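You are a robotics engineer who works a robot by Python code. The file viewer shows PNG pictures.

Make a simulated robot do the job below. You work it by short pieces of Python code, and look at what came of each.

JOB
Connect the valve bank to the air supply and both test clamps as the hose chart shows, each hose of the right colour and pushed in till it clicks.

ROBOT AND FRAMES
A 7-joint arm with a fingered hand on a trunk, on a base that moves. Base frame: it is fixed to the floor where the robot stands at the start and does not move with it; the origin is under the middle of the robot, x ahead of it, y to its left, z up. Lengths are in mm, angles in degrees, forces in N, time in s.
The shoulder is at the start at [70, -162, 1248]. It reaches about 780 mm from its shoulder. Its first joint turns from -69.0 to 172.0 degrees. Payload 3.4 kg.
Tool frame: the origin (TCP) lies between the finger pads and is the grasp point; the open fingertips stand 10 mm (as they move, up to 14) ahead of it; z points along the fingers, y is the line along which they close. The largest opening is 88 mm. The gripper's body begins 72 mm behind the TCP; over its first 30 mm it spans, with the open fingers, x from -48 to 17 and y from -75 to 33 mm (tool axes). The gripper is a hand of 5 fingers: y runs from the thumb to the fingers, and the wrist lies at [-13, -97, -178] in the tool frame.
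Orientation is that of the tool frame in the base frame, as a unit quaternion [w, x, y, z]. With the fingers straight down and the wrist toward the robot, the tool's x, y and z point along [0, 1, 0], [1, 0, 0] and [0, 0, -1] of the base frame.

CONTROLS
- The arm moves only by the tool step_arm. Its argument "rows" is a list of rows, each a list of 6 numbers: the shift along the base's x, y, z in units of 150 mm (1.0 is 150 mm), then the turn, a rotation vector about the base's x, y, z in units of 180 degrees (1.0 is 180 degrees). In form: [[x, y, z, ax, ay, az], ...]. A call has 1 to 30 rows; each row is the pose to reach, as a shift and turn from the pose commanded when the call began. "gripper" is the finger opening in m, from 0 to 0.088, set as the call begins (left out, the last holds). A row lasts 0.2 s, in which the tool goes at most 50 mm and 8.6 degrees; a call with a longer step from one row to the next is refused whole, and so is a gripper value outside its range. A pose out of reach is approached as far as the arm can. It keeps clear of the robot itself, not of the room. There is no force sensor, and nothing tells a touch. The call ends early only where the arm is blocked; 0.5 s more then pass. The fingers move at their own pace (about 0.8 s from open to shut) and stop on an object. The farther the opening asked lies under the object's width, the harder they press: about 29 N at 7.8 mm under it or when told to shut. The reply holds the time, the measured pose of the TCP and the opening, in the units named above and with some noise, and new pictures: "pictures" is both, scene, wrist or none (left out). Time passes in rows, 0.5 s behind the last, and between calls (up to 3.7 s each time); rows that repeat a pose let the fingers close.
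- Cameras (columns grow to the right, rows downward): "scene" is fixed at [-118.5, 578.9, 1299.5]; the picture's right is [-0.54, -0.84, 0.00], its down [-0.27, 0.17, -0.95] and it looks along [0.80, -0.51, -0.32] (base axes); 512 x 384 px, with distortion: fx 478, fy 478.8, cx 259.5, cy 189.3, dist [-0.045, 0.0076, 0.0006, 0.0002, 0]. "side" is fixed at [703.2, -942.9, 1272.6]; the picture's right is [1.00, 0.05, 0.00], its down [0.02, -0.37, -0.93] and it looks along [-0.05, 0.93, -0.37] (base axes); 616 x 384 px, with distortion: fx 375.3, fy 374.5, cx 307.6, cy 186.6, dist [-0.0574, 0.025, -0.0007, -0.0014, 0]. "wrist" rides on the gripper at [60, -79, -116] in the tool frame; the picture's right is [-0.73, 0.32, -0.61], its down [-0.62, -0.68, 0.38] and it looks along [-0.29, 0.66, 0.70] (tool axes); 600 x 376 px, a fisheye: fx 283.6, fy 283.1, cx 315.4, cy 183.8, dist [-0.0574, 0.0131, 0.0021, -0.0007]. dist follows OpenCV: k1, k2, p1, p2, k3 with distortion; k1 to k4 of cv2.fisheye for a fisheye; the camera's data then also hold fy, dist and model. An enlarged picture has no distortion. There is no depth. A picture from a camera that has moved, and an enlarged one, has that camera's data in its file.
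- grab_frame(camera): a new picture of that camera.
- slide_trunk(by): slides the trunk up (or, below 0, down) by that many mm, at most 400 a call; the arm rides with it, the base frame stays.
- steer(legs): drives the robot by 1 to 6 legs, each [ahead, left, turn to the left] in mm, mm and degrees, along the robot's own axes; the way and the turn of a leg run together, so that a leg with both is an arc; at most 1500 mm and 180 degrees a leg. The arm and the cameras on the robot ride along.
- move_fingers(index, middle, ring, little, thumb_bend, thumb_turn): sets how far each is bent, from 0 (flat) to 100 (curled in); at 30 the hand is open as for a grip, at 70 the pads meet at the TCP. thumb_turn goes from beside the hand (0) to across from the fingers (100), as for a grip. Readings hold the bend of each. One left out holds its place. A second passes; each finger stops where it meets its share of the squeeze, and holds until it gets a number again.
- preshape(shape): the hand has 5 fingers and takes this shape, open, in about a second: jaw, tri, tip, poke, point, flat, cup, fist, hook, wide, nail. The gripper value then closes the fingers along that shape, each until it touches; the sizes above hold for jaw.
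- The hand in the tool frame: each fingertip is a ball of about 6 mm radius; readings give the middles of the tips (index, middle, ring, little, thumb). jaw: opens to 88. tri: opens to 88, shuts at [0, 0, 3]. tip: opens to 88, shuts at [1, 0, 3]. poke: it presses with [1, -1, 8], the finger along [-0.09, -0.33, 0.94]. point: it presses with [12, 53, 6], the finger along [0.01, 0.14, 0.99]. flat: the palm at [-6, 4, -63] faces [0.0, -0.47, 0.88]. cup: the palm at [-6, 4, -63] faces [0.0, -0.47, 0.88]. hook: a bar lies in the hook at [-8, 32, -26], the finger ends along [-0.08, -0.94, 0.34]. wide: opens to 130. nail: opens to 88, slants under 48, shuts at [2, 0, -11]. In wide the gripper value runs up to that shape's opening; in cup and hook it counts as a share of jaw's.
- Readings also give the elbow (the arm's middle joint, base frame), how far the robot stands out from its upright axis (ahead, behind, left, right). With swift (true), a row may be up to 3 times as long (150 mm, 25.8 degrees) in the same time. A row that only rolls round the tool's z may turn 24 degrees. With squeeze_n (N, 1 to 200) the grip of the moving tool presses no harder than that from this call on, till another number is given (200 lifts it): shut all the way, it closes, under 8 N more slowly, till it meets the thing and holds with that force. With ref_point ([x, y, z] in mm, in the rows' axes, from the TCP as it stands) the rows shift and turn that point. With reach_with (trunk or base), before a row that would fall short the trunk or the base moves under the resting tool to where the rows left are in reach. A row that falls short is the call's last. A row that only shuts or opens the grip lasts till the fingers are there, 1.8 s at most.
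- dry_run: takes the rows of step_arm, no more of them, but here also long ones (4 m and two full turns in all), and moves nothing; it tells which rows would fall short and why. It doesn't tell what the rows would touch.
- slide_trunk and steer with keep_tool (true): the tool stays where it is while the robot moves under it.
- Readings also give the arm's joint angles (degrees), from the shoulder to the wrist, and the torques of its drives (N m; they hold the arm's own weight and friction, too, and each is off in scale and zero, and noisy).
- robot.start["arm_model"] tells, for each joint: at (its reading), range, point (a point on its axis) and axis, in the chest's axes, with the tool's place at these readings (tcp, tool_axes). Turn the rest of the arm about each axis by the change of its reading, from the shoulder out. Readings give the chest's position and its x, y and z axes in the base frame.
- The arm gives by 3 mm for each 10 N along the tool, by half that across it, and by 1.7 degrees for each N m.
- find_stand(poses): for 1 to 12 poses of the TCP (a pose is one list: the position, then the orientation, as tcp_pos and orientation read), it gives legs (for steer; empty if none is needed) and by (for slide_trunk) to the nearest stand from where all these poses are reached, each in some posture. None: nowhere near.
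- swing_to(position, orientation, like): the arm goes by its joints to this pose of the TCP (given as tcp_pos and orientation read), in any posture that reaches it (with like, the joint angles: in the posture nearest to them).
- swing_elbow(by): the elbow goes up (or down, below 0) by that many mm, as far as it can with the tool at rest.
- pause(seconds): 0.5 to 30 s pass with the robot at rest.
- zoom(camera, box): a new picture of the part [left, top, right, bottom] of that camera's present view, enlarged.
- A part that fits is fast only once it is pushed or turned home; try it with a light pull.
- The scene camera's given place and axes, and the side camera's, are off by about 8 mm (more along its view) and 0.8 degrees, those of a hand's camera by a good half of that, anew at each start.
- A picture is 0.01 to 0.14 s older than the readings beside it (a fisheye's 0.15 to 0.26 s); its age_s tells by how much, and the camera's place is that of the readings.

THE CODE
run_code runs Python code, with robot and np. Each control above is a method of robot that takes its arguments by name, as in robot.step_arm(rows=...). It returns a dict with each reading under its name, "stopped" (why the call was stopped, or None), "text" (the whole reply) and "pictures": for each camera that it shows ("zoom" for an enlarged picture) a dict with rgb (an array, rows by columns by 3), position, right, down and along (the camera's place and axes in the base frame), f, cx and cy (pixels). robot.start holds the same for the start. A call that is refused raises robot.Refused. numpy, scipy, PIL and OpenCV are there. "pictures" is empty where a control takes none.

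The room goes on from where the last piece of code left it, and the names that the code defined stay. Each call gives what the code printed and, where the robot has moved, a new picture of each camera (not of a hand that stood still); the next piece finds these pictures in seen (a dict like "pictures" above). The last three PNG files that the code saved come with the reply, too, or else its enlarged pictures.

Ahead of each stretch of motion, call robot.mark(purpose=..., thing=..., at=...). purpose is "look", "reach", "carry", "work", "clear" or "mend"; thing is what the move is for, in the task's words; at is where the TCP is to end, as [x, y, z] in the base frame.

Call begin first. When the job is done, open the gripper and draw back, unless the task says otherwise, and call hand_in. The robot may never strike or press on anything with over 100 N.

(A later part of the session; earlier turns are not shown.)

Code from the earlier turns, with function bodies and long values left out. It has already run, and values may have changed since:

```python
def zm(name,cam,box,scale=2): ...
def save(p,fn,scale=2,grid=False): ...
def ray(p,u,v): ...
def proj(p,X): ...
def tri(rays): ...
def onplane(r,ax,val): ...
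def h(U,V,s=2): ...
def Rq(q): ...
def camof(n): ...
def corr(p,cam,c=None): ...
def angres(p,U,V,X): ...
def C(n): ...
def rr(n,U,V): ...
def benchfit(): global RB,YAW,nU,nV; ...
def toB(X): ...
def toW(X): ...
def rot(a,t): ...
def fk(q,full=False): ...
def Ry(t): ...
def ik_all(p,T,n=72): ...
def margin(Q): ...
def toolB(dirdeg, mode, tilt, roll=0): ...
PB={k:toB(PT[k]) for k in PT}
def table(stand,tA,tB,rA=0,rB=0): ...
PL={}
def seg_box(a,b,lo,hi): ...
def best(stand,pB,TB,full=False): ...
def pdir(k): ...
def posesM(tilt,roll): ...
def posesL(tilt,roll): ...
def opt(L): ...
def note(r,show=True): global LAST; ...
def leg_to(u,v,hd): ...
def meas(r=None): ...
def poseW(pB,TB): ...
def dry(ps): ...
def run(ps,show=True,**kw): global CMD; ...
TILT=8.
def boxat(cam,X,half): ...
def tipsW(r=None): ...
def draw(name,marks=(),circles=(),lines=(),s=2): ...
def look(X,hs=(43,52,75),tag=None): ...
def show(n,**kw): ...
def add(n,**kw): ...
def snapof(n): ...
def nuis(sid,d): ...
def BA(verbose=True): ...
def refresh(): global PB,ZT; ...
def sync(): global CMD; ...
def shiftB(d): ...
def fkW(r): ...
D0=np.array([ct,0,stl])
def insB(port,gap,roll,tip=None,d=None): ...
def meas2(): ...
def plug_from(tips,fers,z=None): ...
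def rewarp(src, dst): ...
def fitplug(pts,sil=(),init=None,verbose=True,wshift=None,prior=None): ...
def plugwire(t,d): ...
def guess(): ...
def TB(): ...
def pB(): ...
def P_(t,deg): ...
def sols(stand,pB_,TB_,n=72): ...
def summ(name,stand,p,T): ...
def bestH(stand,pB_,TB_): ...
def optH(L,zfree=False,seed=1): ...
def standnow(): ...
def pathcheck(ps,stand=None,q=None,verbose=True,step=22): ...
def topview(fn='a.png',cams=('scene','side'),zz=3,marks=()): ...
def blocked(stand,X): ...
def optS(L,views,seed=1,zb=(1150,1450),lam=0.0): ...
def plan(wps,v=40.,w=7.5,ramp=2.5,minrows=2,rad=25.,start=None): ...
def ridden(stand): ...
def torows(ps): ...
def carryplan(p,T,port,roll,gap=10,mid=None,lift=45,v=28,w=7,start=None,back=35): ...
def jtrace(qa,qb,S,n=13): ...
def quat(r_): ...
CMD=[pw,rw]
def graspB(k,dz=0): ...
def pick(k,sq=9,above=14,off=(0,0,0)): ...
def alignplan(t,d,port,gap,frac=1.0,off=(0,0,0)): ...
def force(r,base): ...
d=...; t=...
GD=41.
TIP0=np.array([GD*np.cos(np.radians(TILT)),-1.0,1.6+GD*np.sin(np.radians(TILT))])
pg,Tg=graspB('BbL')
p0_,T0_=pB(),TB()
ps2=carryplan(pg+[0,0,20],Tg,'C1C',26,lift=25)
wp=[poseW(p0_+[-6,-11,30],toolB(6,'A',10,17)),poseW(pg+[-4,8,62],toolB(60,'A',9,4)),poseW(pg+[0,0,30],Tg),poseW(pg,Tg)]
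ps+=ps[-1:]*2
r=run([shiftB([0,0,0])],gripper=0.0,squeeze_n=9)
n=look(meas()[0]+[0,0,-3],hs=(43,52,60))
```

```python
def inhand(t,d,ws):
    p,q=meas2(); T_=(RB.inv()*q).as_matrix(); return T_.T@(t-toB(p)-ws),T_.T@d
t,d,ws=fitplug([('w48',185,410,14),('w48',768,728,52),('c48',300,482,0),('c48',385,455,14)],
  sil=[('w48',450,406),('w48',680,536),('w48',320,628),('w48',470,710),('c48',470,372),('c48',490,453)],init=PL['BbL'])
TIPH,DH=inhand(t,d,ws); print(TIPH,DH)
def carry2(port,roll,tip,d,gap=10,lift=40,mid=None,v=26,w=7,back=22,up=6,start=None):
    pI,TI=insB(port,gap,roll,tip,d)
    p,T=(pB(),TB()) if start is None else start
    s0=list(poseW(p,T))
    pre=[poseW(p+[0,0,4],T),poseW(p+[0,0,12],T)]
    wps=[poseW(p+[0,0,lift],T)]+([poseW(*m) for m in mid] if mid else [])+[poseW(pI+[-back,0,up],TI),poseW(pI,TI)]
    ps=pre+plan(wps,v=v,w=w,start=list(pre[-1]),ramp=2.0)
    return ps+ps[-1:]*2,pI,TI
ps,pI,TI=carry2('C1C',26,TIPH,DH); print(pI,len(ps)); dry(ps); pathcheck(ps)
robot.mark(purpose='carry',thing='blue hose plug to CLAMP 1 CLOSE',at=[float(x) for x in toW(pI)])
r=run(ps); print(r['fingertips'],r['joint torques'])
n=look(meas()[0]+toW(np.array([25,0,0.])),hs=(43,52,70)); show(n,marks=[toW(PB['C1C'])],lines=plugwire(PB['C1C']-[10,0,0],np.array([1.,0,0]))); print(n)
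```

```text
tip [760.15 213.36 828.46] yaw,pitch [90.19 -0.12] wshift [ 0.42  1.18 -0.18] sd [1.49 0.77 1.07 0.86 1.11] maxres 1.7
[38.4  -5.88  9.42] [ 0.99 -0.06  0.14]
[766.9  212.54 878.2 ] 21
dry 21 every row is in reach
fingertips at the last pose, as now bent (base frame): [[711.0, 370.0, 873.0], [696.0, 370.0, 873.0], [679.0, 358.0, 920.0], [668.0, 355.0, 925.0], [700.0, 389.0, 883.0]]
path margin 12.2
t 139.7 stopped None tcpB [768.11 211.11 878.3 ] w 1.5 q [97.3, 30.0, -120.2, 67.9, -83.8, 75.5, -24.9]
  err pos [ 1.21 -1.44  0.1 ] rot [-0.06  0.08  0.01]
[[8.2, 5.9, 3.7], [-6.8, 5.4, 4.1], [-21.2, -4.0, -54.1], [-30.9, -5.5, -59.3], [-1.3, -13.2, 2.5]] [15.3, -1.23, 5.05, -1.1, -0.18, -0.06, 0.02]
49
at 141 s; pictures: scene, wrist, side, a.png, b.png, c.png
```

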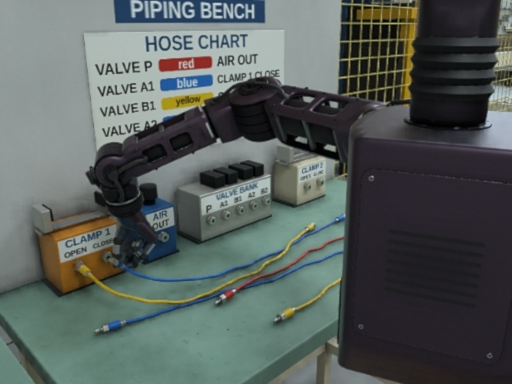

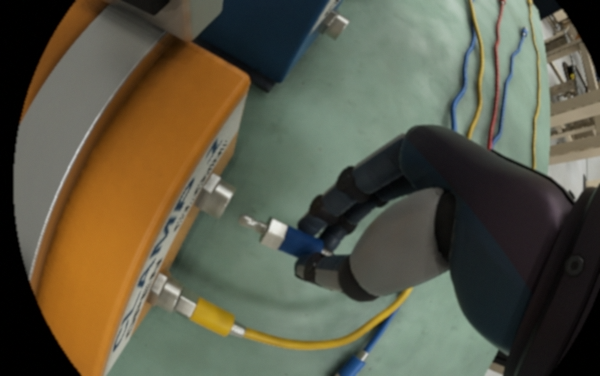

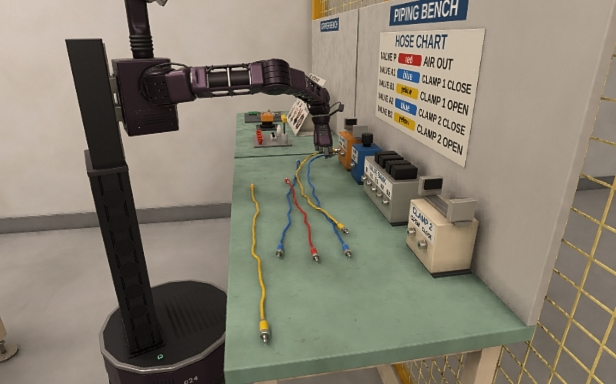

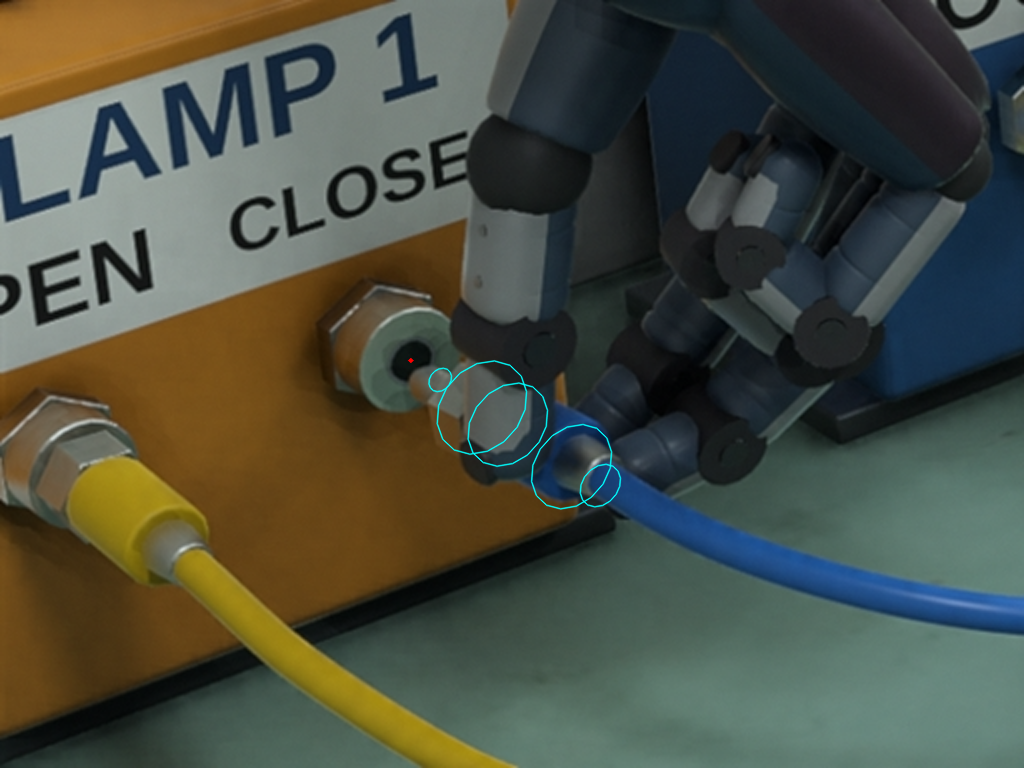

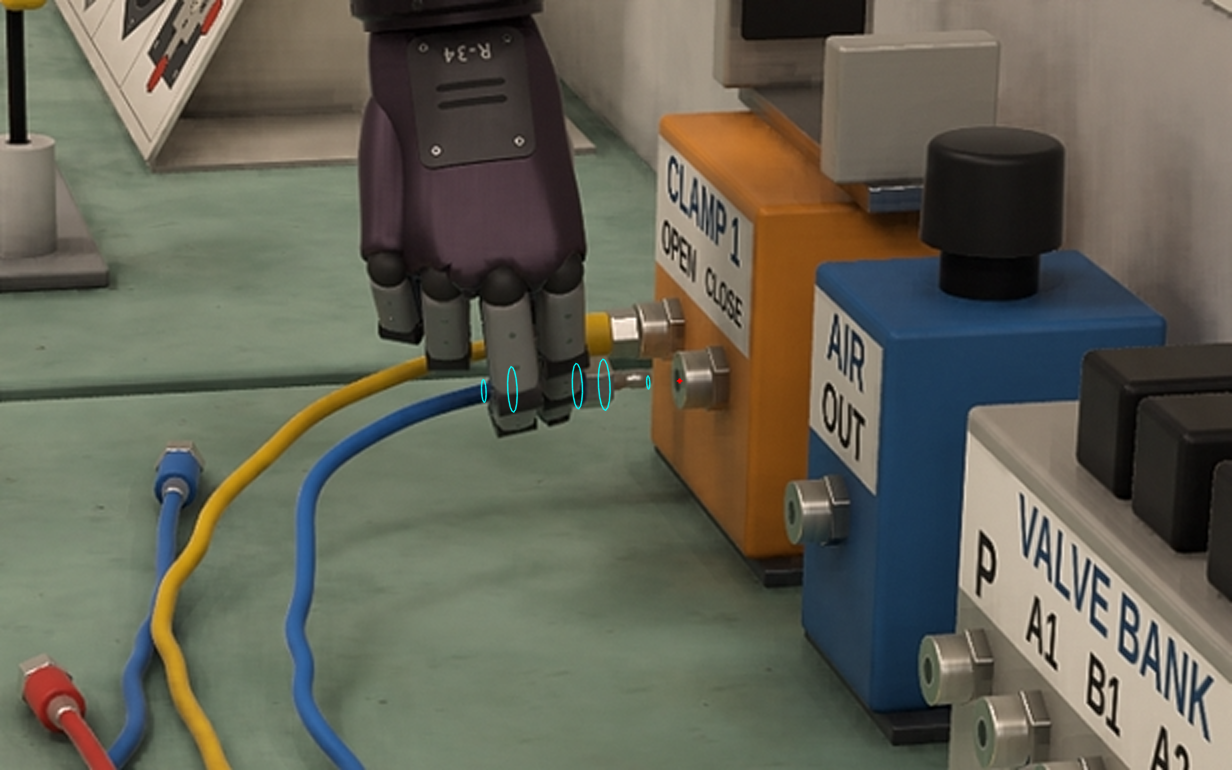

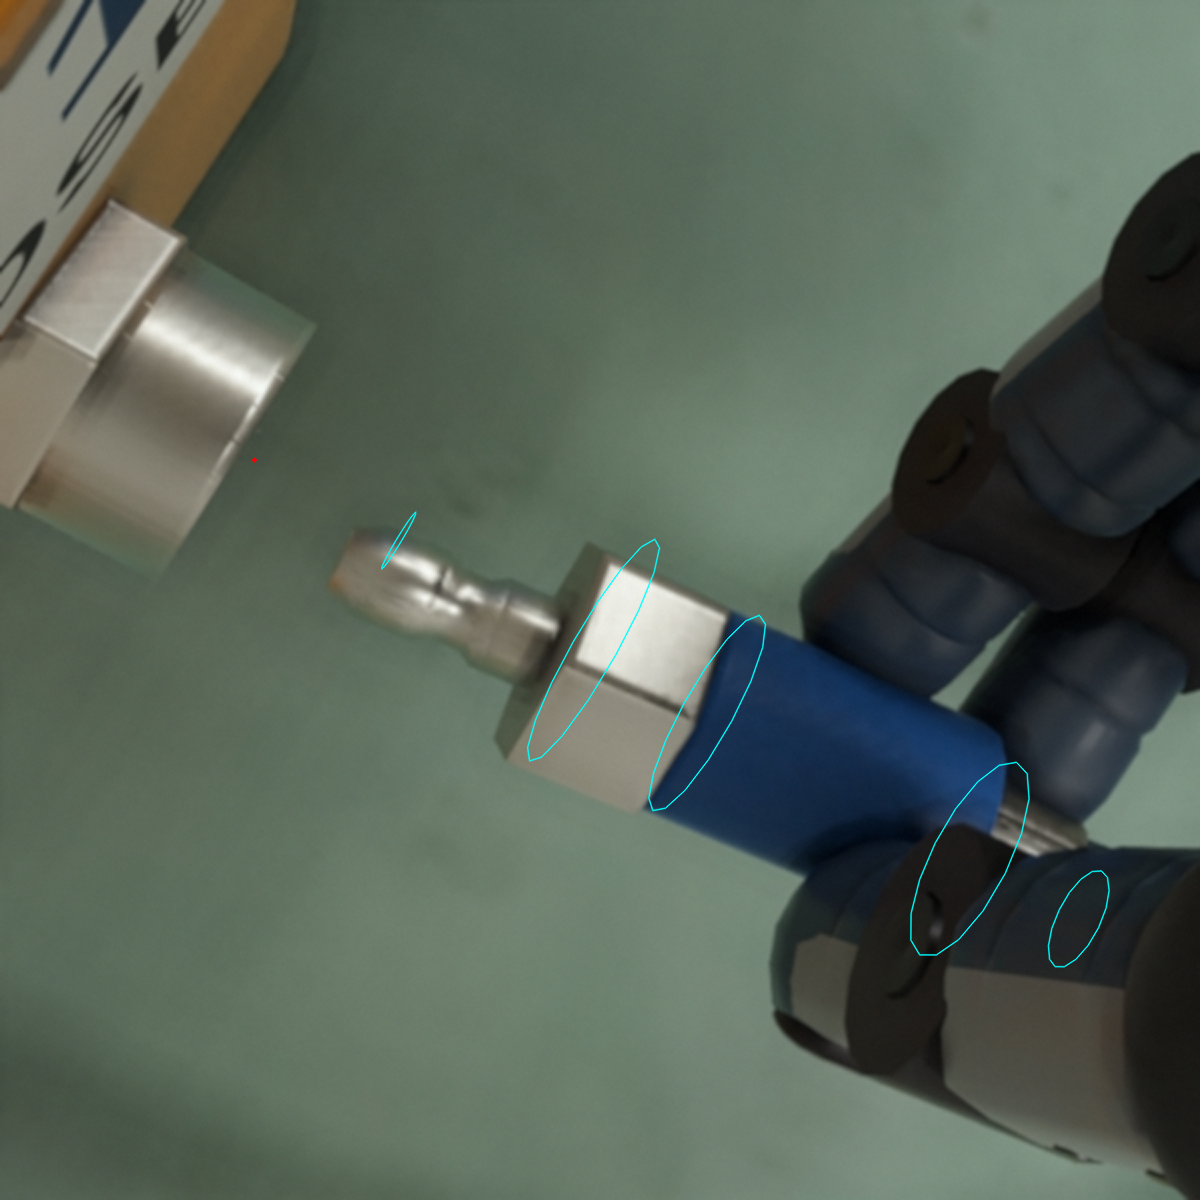

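```python
t,d,ws=fitplug([('w49',237,452,'C1C'),('w49',343,558,0),('w49',548,652,14),('c49',420,381,0),('c49',605,468,52),('s49',655,379,0),('s49',611,382,14)],
  sil=[('w49',780,633),('w49',970,716),('w49',680,823),('w49',780,864)],init=(PB['C1C']-[8,0,0],np.array([1.,0,0])))
print(t-PB['C1C']); TIPH,DH=inhand(t,d,ws); print(TIPH,DH)
for s in (33,40,47): print(s,TIPH-s*DH)
show(49,lines=plugwire(t,d))
```

```text
tip [808.64 219.74 876.26] yaw,pitch [ 5.24 -1.26] wshift [-0.51 -0.18  0.31] sd [0.19 0.23 0.24 0.33 0.52] maxres 2.4
[-7.9   2.4   0.03]
[39.36 -9.55 11.75] [ 0.97 -0.13  0.2 ]
33 [ 7.32 -5.12  5.21]
40 [ 0.53 -4.18  3.82]
47 [-6.27 -3.24  2.43]
at 142 s; pictures: a.png, b.png, c.png
```

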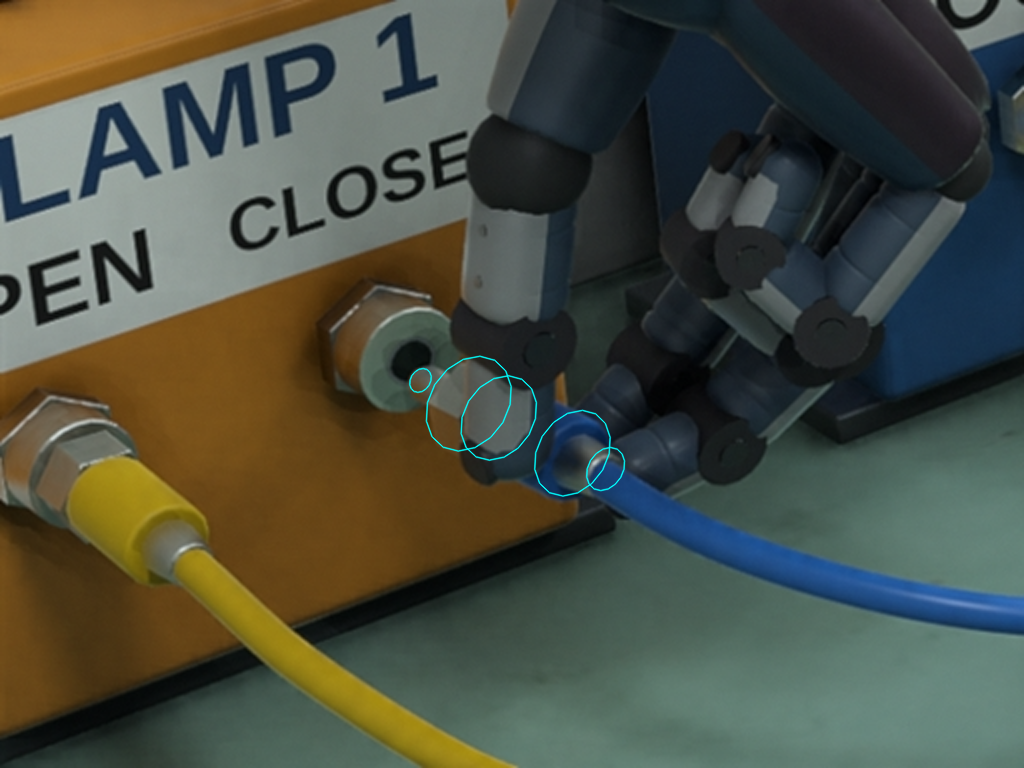

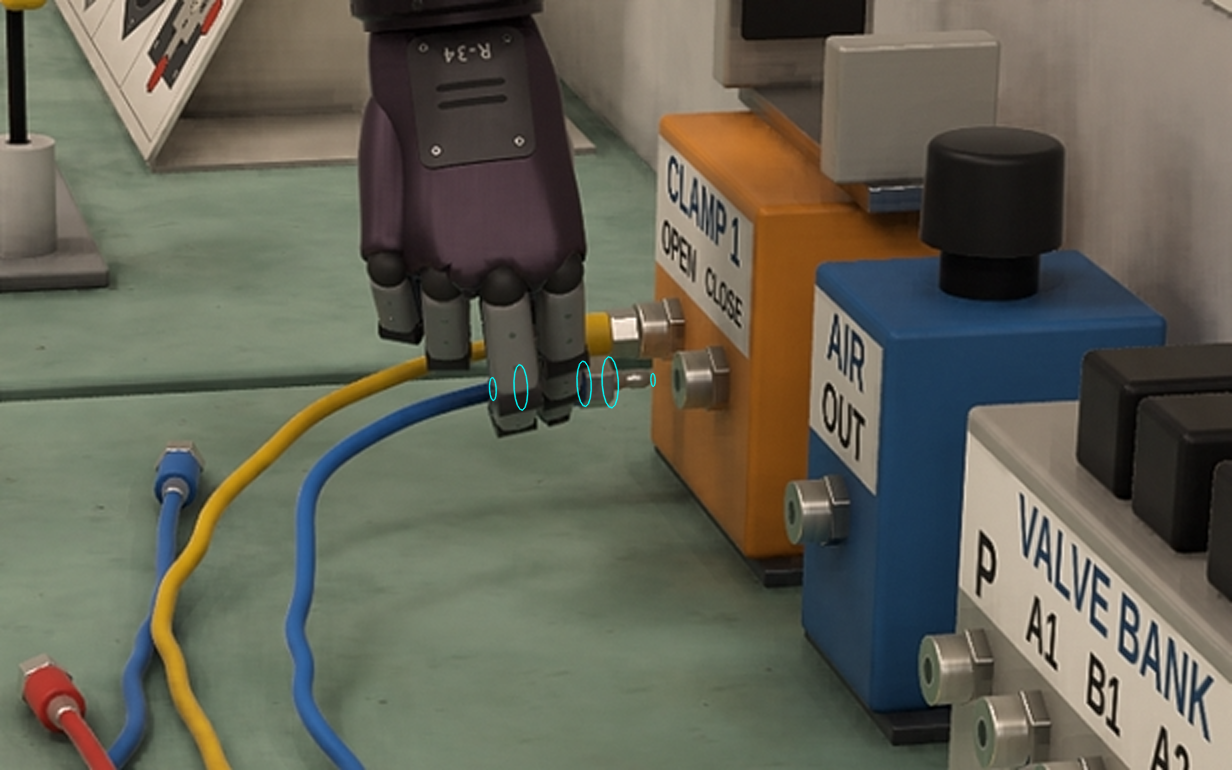

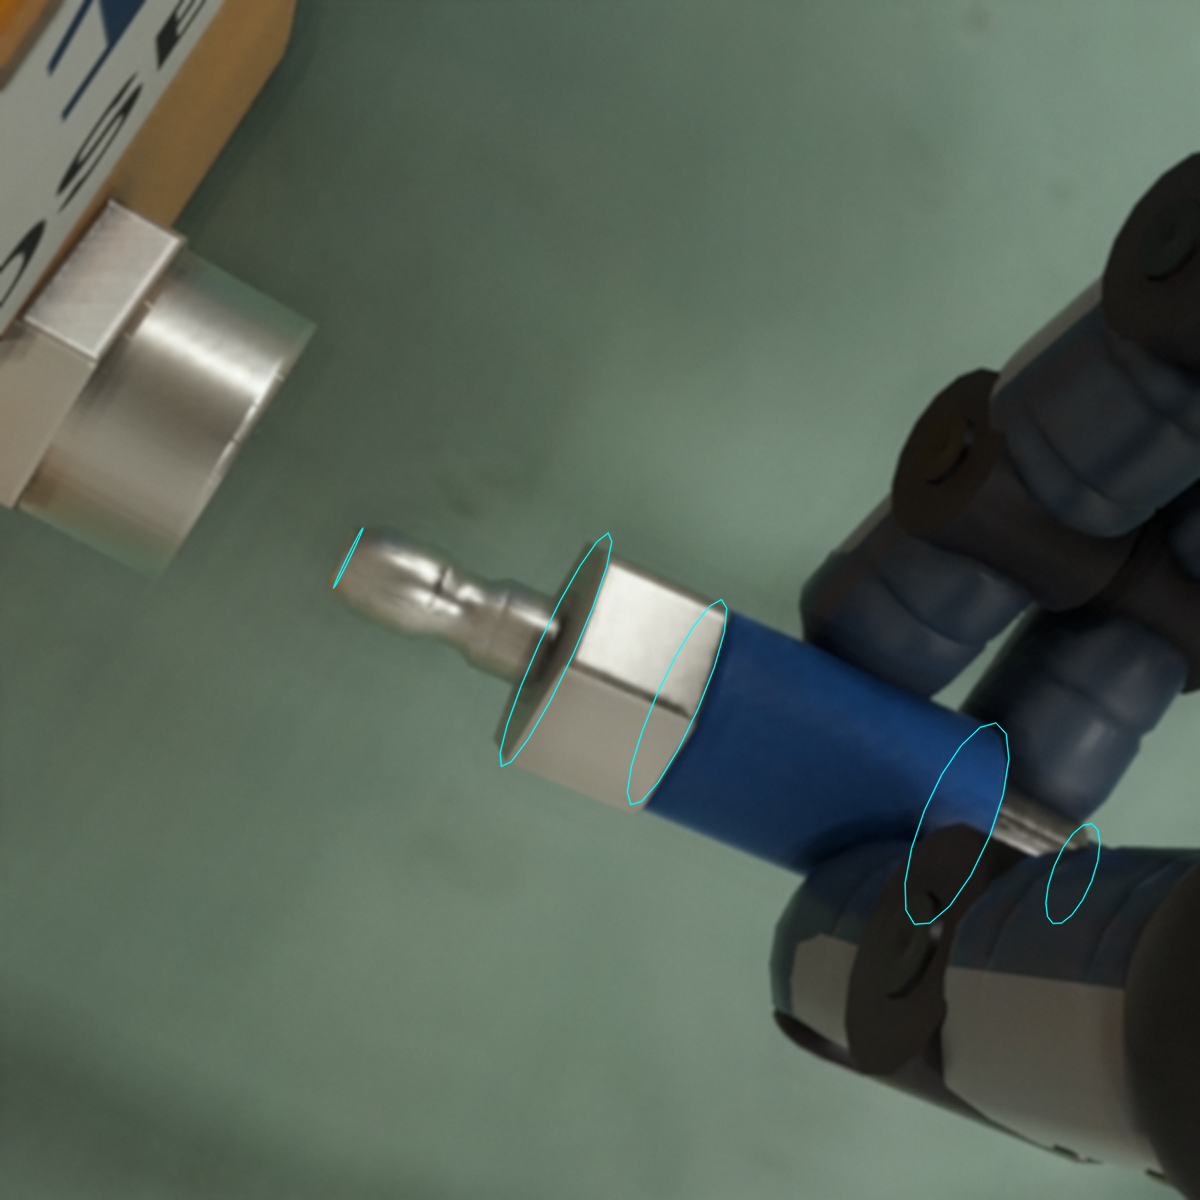

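```python
pa,Ta=alignplan(t,d,'C1C',2.5); print(pa-pB())
ps=plan([poseW(pa,Ta)],v=4,w=2.5,ramp=1.2); ps+=ps[-1:]*2
r=run(ps); print(r['fingertips'],r['joint torques']); B0=dict(r)
n=look(meas()[0]+toW(np.array([22,0,0.])),hs=(43,52,70)); show(n,marks=[toW(PB['C1C'])]); print(n)
```

```text
[ 4.88  1.45 -0.95]
t 143.1 stopped None tcpB [773.28 212.21 877.1 ] w 1.5 q [96.8, 29.0, -120.2, 66.4, -83.7, 75.6, -20.1]
  err pos [ 1.49 -1.78 -0.15] rot [0.11 0.24 0.19]
[[8.2, 5.9, 3.7], [-6.8, 5.4, 4.1], [-21.2, -4.0, -54.1], [-30.9, -5.5, -59.3], [-1.3, -13.2, 2.5]] [15.99, -0.47, 4.94, -0.94, -0.16, -0.03, 0.03]
50
at 144 s; pictures: scene, wrist, side, a.png, b.png, c.png
```

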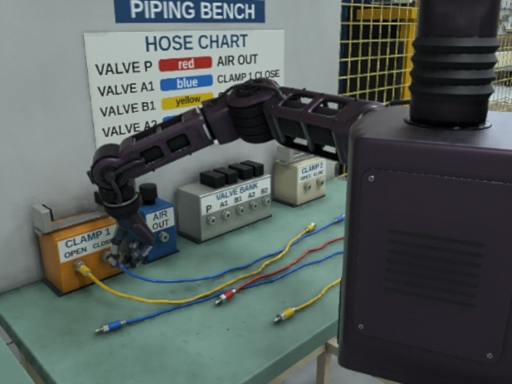

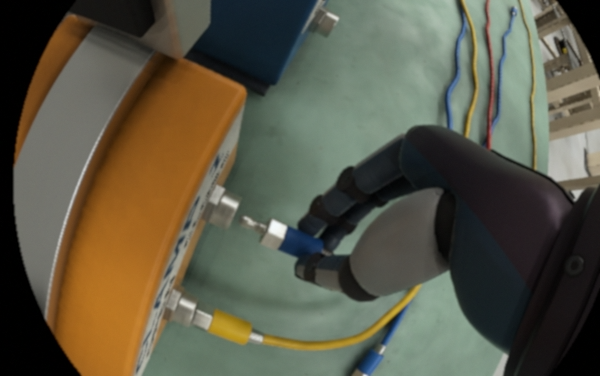

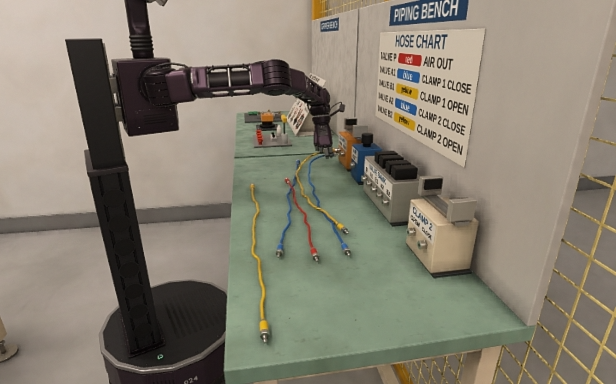

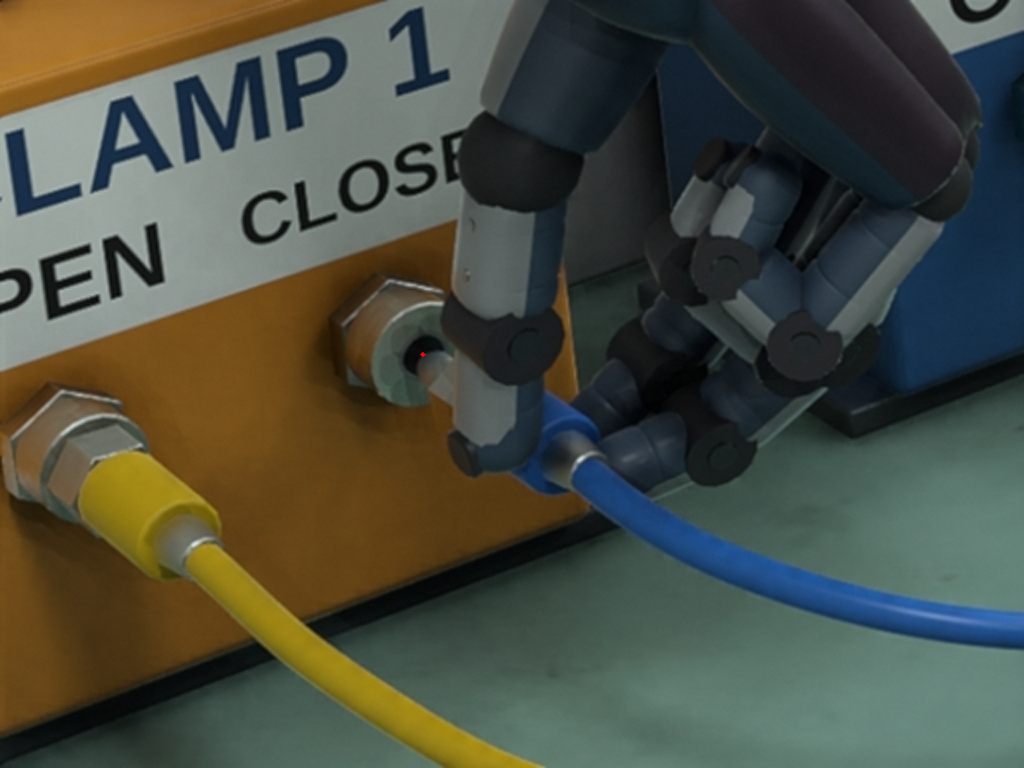

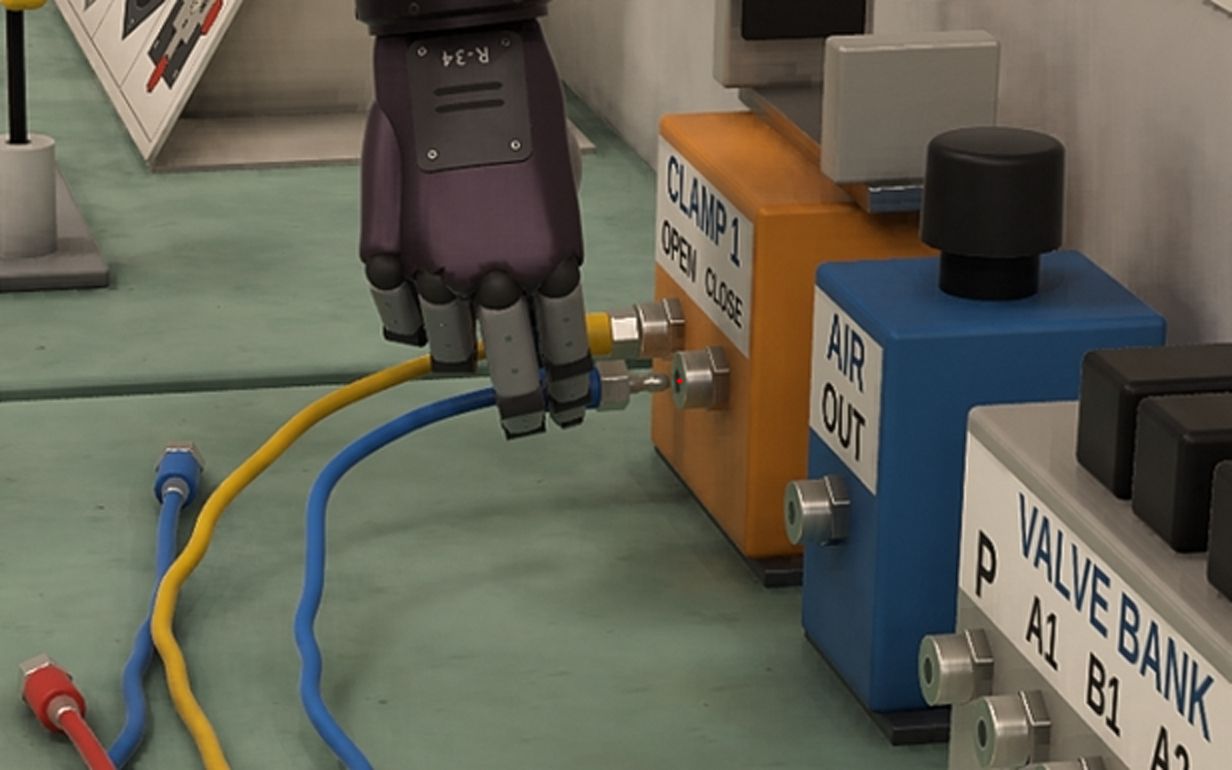

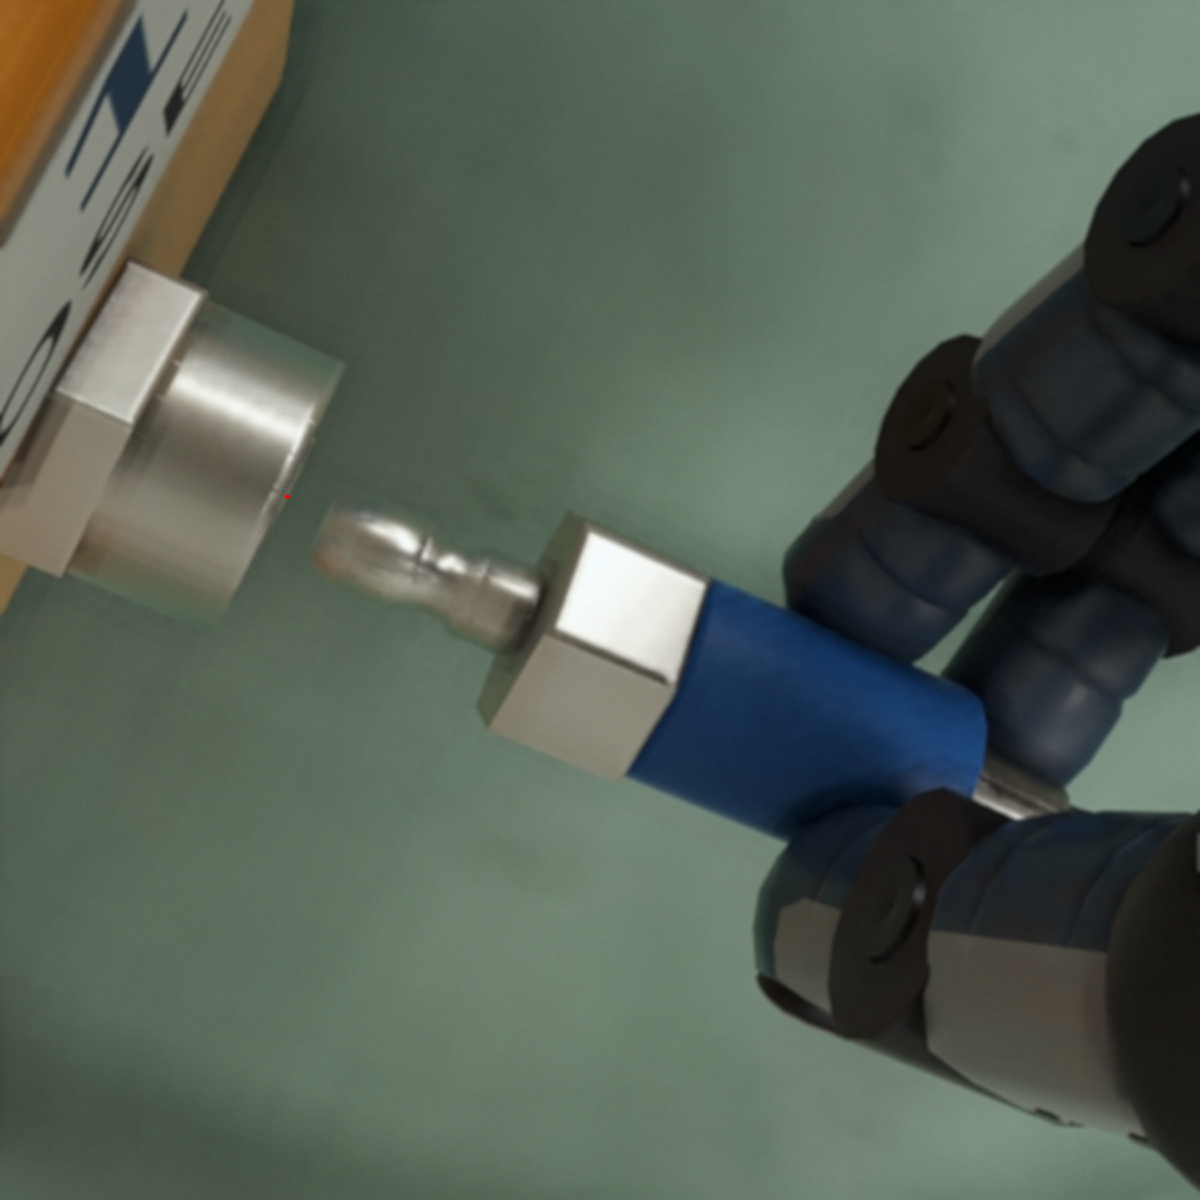

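```python
t,d,ws=fitplug([('w50',281,493,'C1C'),('w50',322,533,0),('w50',528,622,14),('c50',430,366,0),('c50',586,466,52),('s50',669,382,0),('s50',626,384,14)],
  sil=[('w50',760,601),('w50',950,683),('w50',660,790),('w50',770,832)],init=(PB['C1C']-[3,0,0],np.array([1.,0,0])))
e=t-PB['C1C']; print(e)
```

```text
tip [813.47 218.25 875.51] yaw,pitch [ 0.7  -0.64] wshift [-0.18 -0.02  1.86] sd [0.19 0.23 0.24 0.33 0.52] maxres 2.3
[-3.07  0.91 -0.72]
at 144 s; pictures: none, as the robot has not moved
```

```python
robot.mark(purpose='work',thing='blue hose plug into CLAMP 1 CLOSE',at=[float(x) for x in CMD[0]+toW(np.array([17,0,0.]))])
c=np.array([0,-0.9,0.6])
r=run([shiftB(c*k+[x,0,0]) for x,k in ((1,0.7),(2.5,1),(4.5,1),(6.5,1),(8,1))]); F=force(r,B0); print(r['fingertips'],r['joint torques'],F)
if F[0]<5.5:
    r=run([shiftB([x,-0.03*x,-0.12*x]) for x in (2,5,8,11,13.5,15,15,15)]); F=force(r,B0); print(r['fingertips'],r['joint torques'],F)
n=look(meas()[0]+toW(np.array([15,0,0.])),hs=(43,52,70)); show(n); print(n)
```

```text
t 145.8 stopped None tcpB [780.01 213.47 879.1 ] w 1.4 q [96.3, 28.1, -119.7, 63.3, -83.1, 76.2, -22.4]
  err pos [0.23 0.38 1.25] rot [0.13 0.35 0.22]
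[[8.2, 5.9, 3.7], [-6.8, 5.4, 4.1], [-21.2, -4.0, -54.1], [-30.9, -5.5, -59.3], [-1.3, -13.2, 2.5]] [17.24, -1.17, 5.26, -1.89, -0.53, -0.42, 0.05] [2.35 0.62 2.35]
t 147.6 stopped None tcpB [791.28 212.07 877.3 ] w 1.5 q [94.7, 26.1, -119.1, 57.2, -82.4, 76.4, -25.8]
  err pos [-3.5  -0.57  1.25] rot [ 0.11  0.18 -0.06]
[[8.2, 5.9, 3.7], [-6.8, 5.4, 4.1], [-21.2, -4.0, -54.1], [-30.9, -5.5, -59.3], [-3.1, -12.7, 3.7]] [19.29, -0.73, 5.28, -3.38, -1.58, -1.68, 0.24] [11.14  1.72 -0.32]
51
at 148 s; pictures: scene, wrist, side, a.png, b.png, c.png
```

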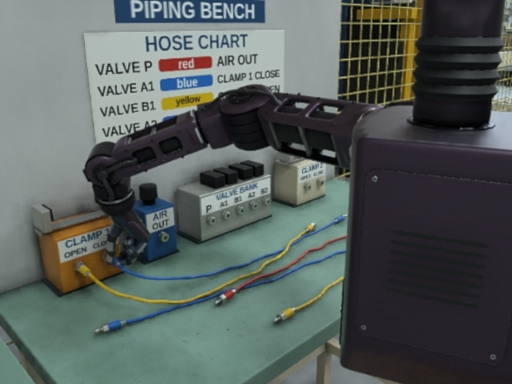

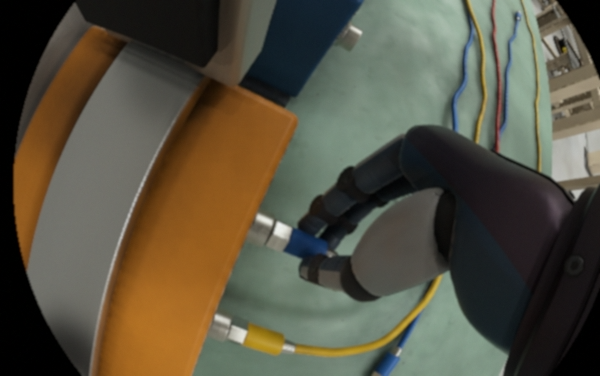

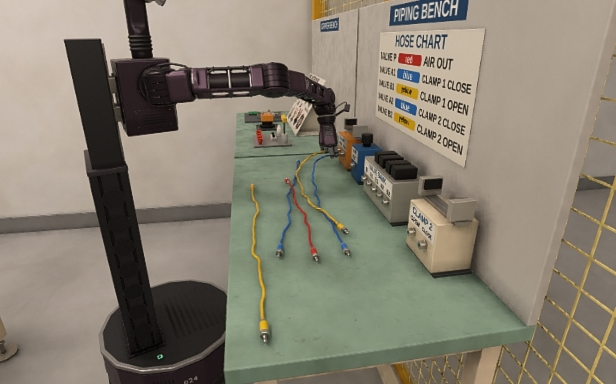

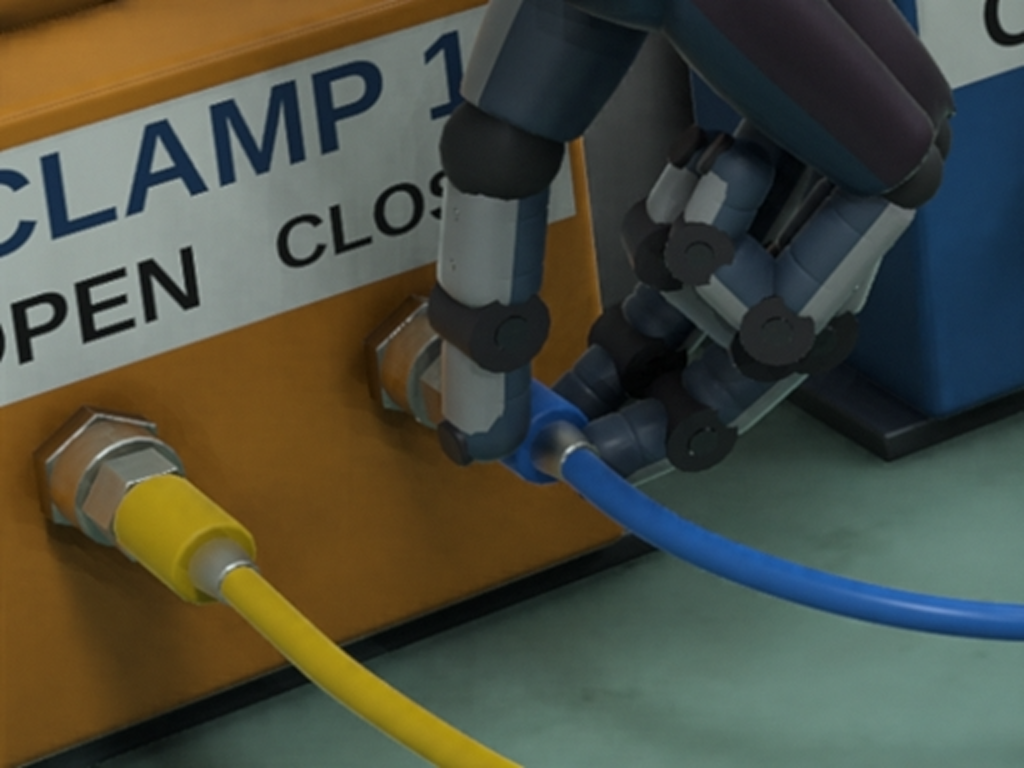

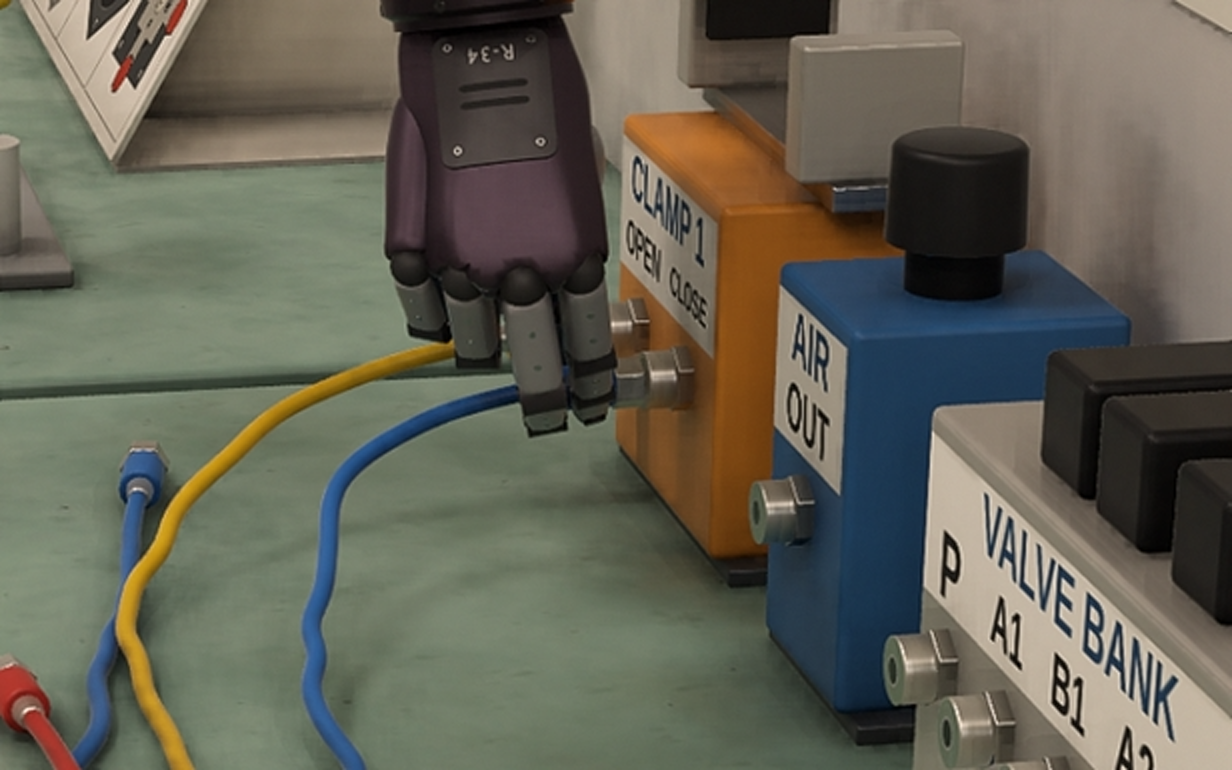

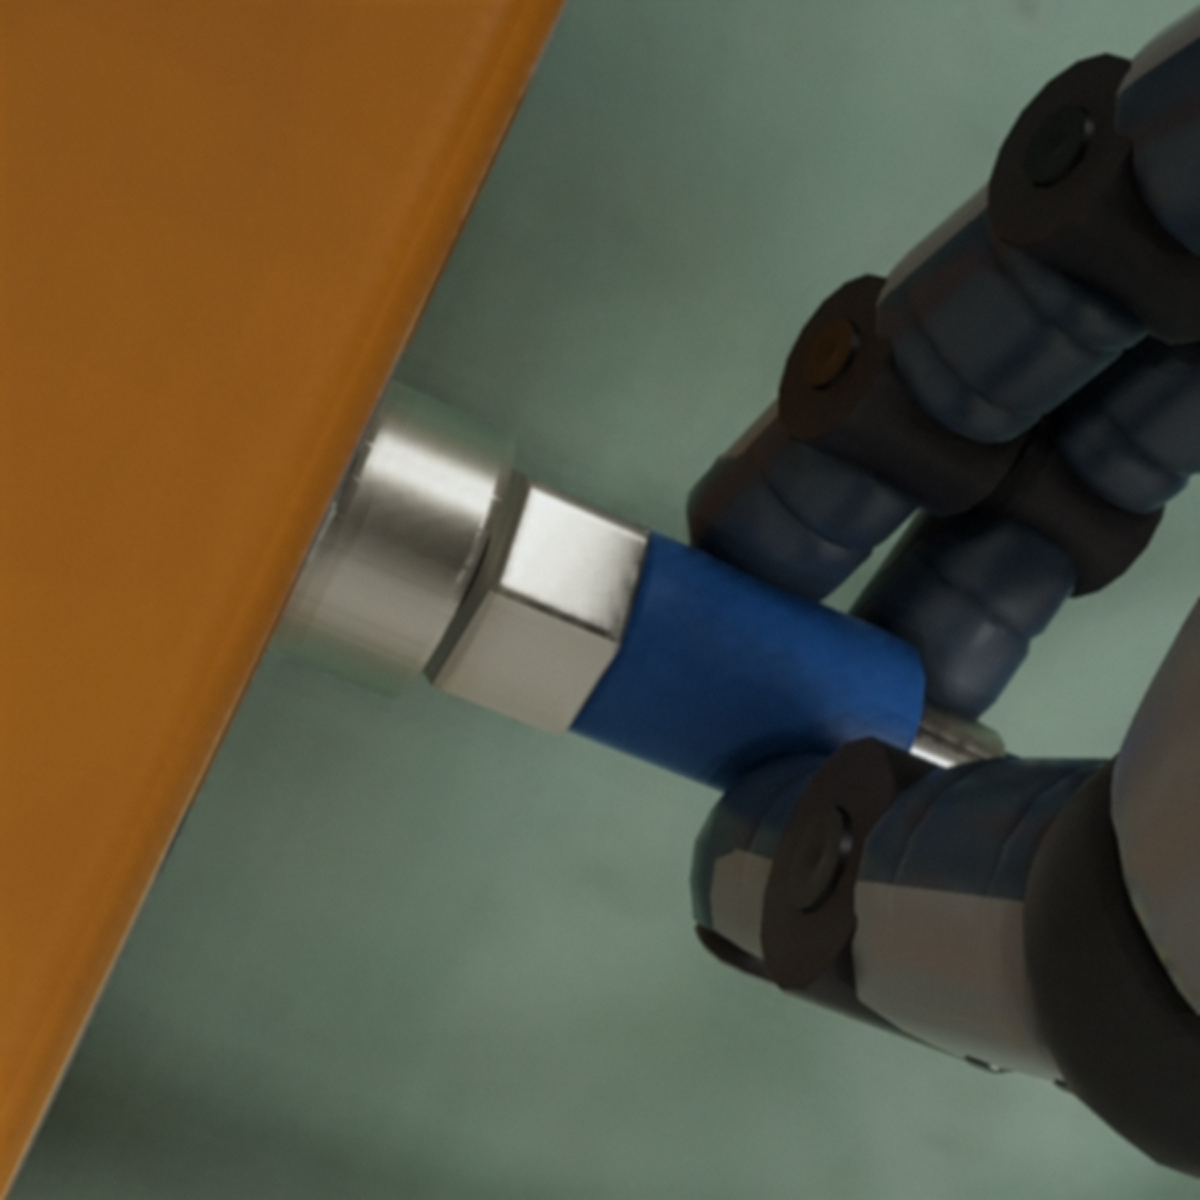

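```python
def pulltest(what,L=10.):
    robot.mark(purpose='work',thing='light pull on '+what,at=[float(x) for x in CMD[0]+toW(np.array([-L,0,0.]))])
    r=run([shiftB([-x*L,0.03*x*L,0.12*x*L]) for x in (.3,.65,.9,1,1,1)]); print(r['fingertips'],r['joint torques'],force(r,B0)); return r
r=pulltest('the blue hose at CLAMP 1 CLOSE')
n=look(meas()[0]+toW(np.array([15,0,0.])),hs=(43,52,70)); show(n); print(n)
topview('a.png')
```

```text
t 149.0 stopped None tcpB [786.97 212.94 878.4 ] w 0.3 q [95.8, 27.5, -119.5, 61.4, -83.4, 75.9, -22.6]
  err pos [ 2.18 -0.    1.15] rot [ 0.01 -0.34 -0.3 ]
[[8.2, 5.9, 3.7], [-6.1, 5.6, 4.1], [-21.2, -4.0, -54.1], [-30.9, -5.5, -59.3], [-0.1, -13.6, 2.7]] [14.77, -1.56, 4.77, 0.47, 0.87, 0.51, -0.18] [-6.58  1.16  2.55]
52
at 149 s; pictures: scene, wrist, side, b.png, c.png, a.png
```

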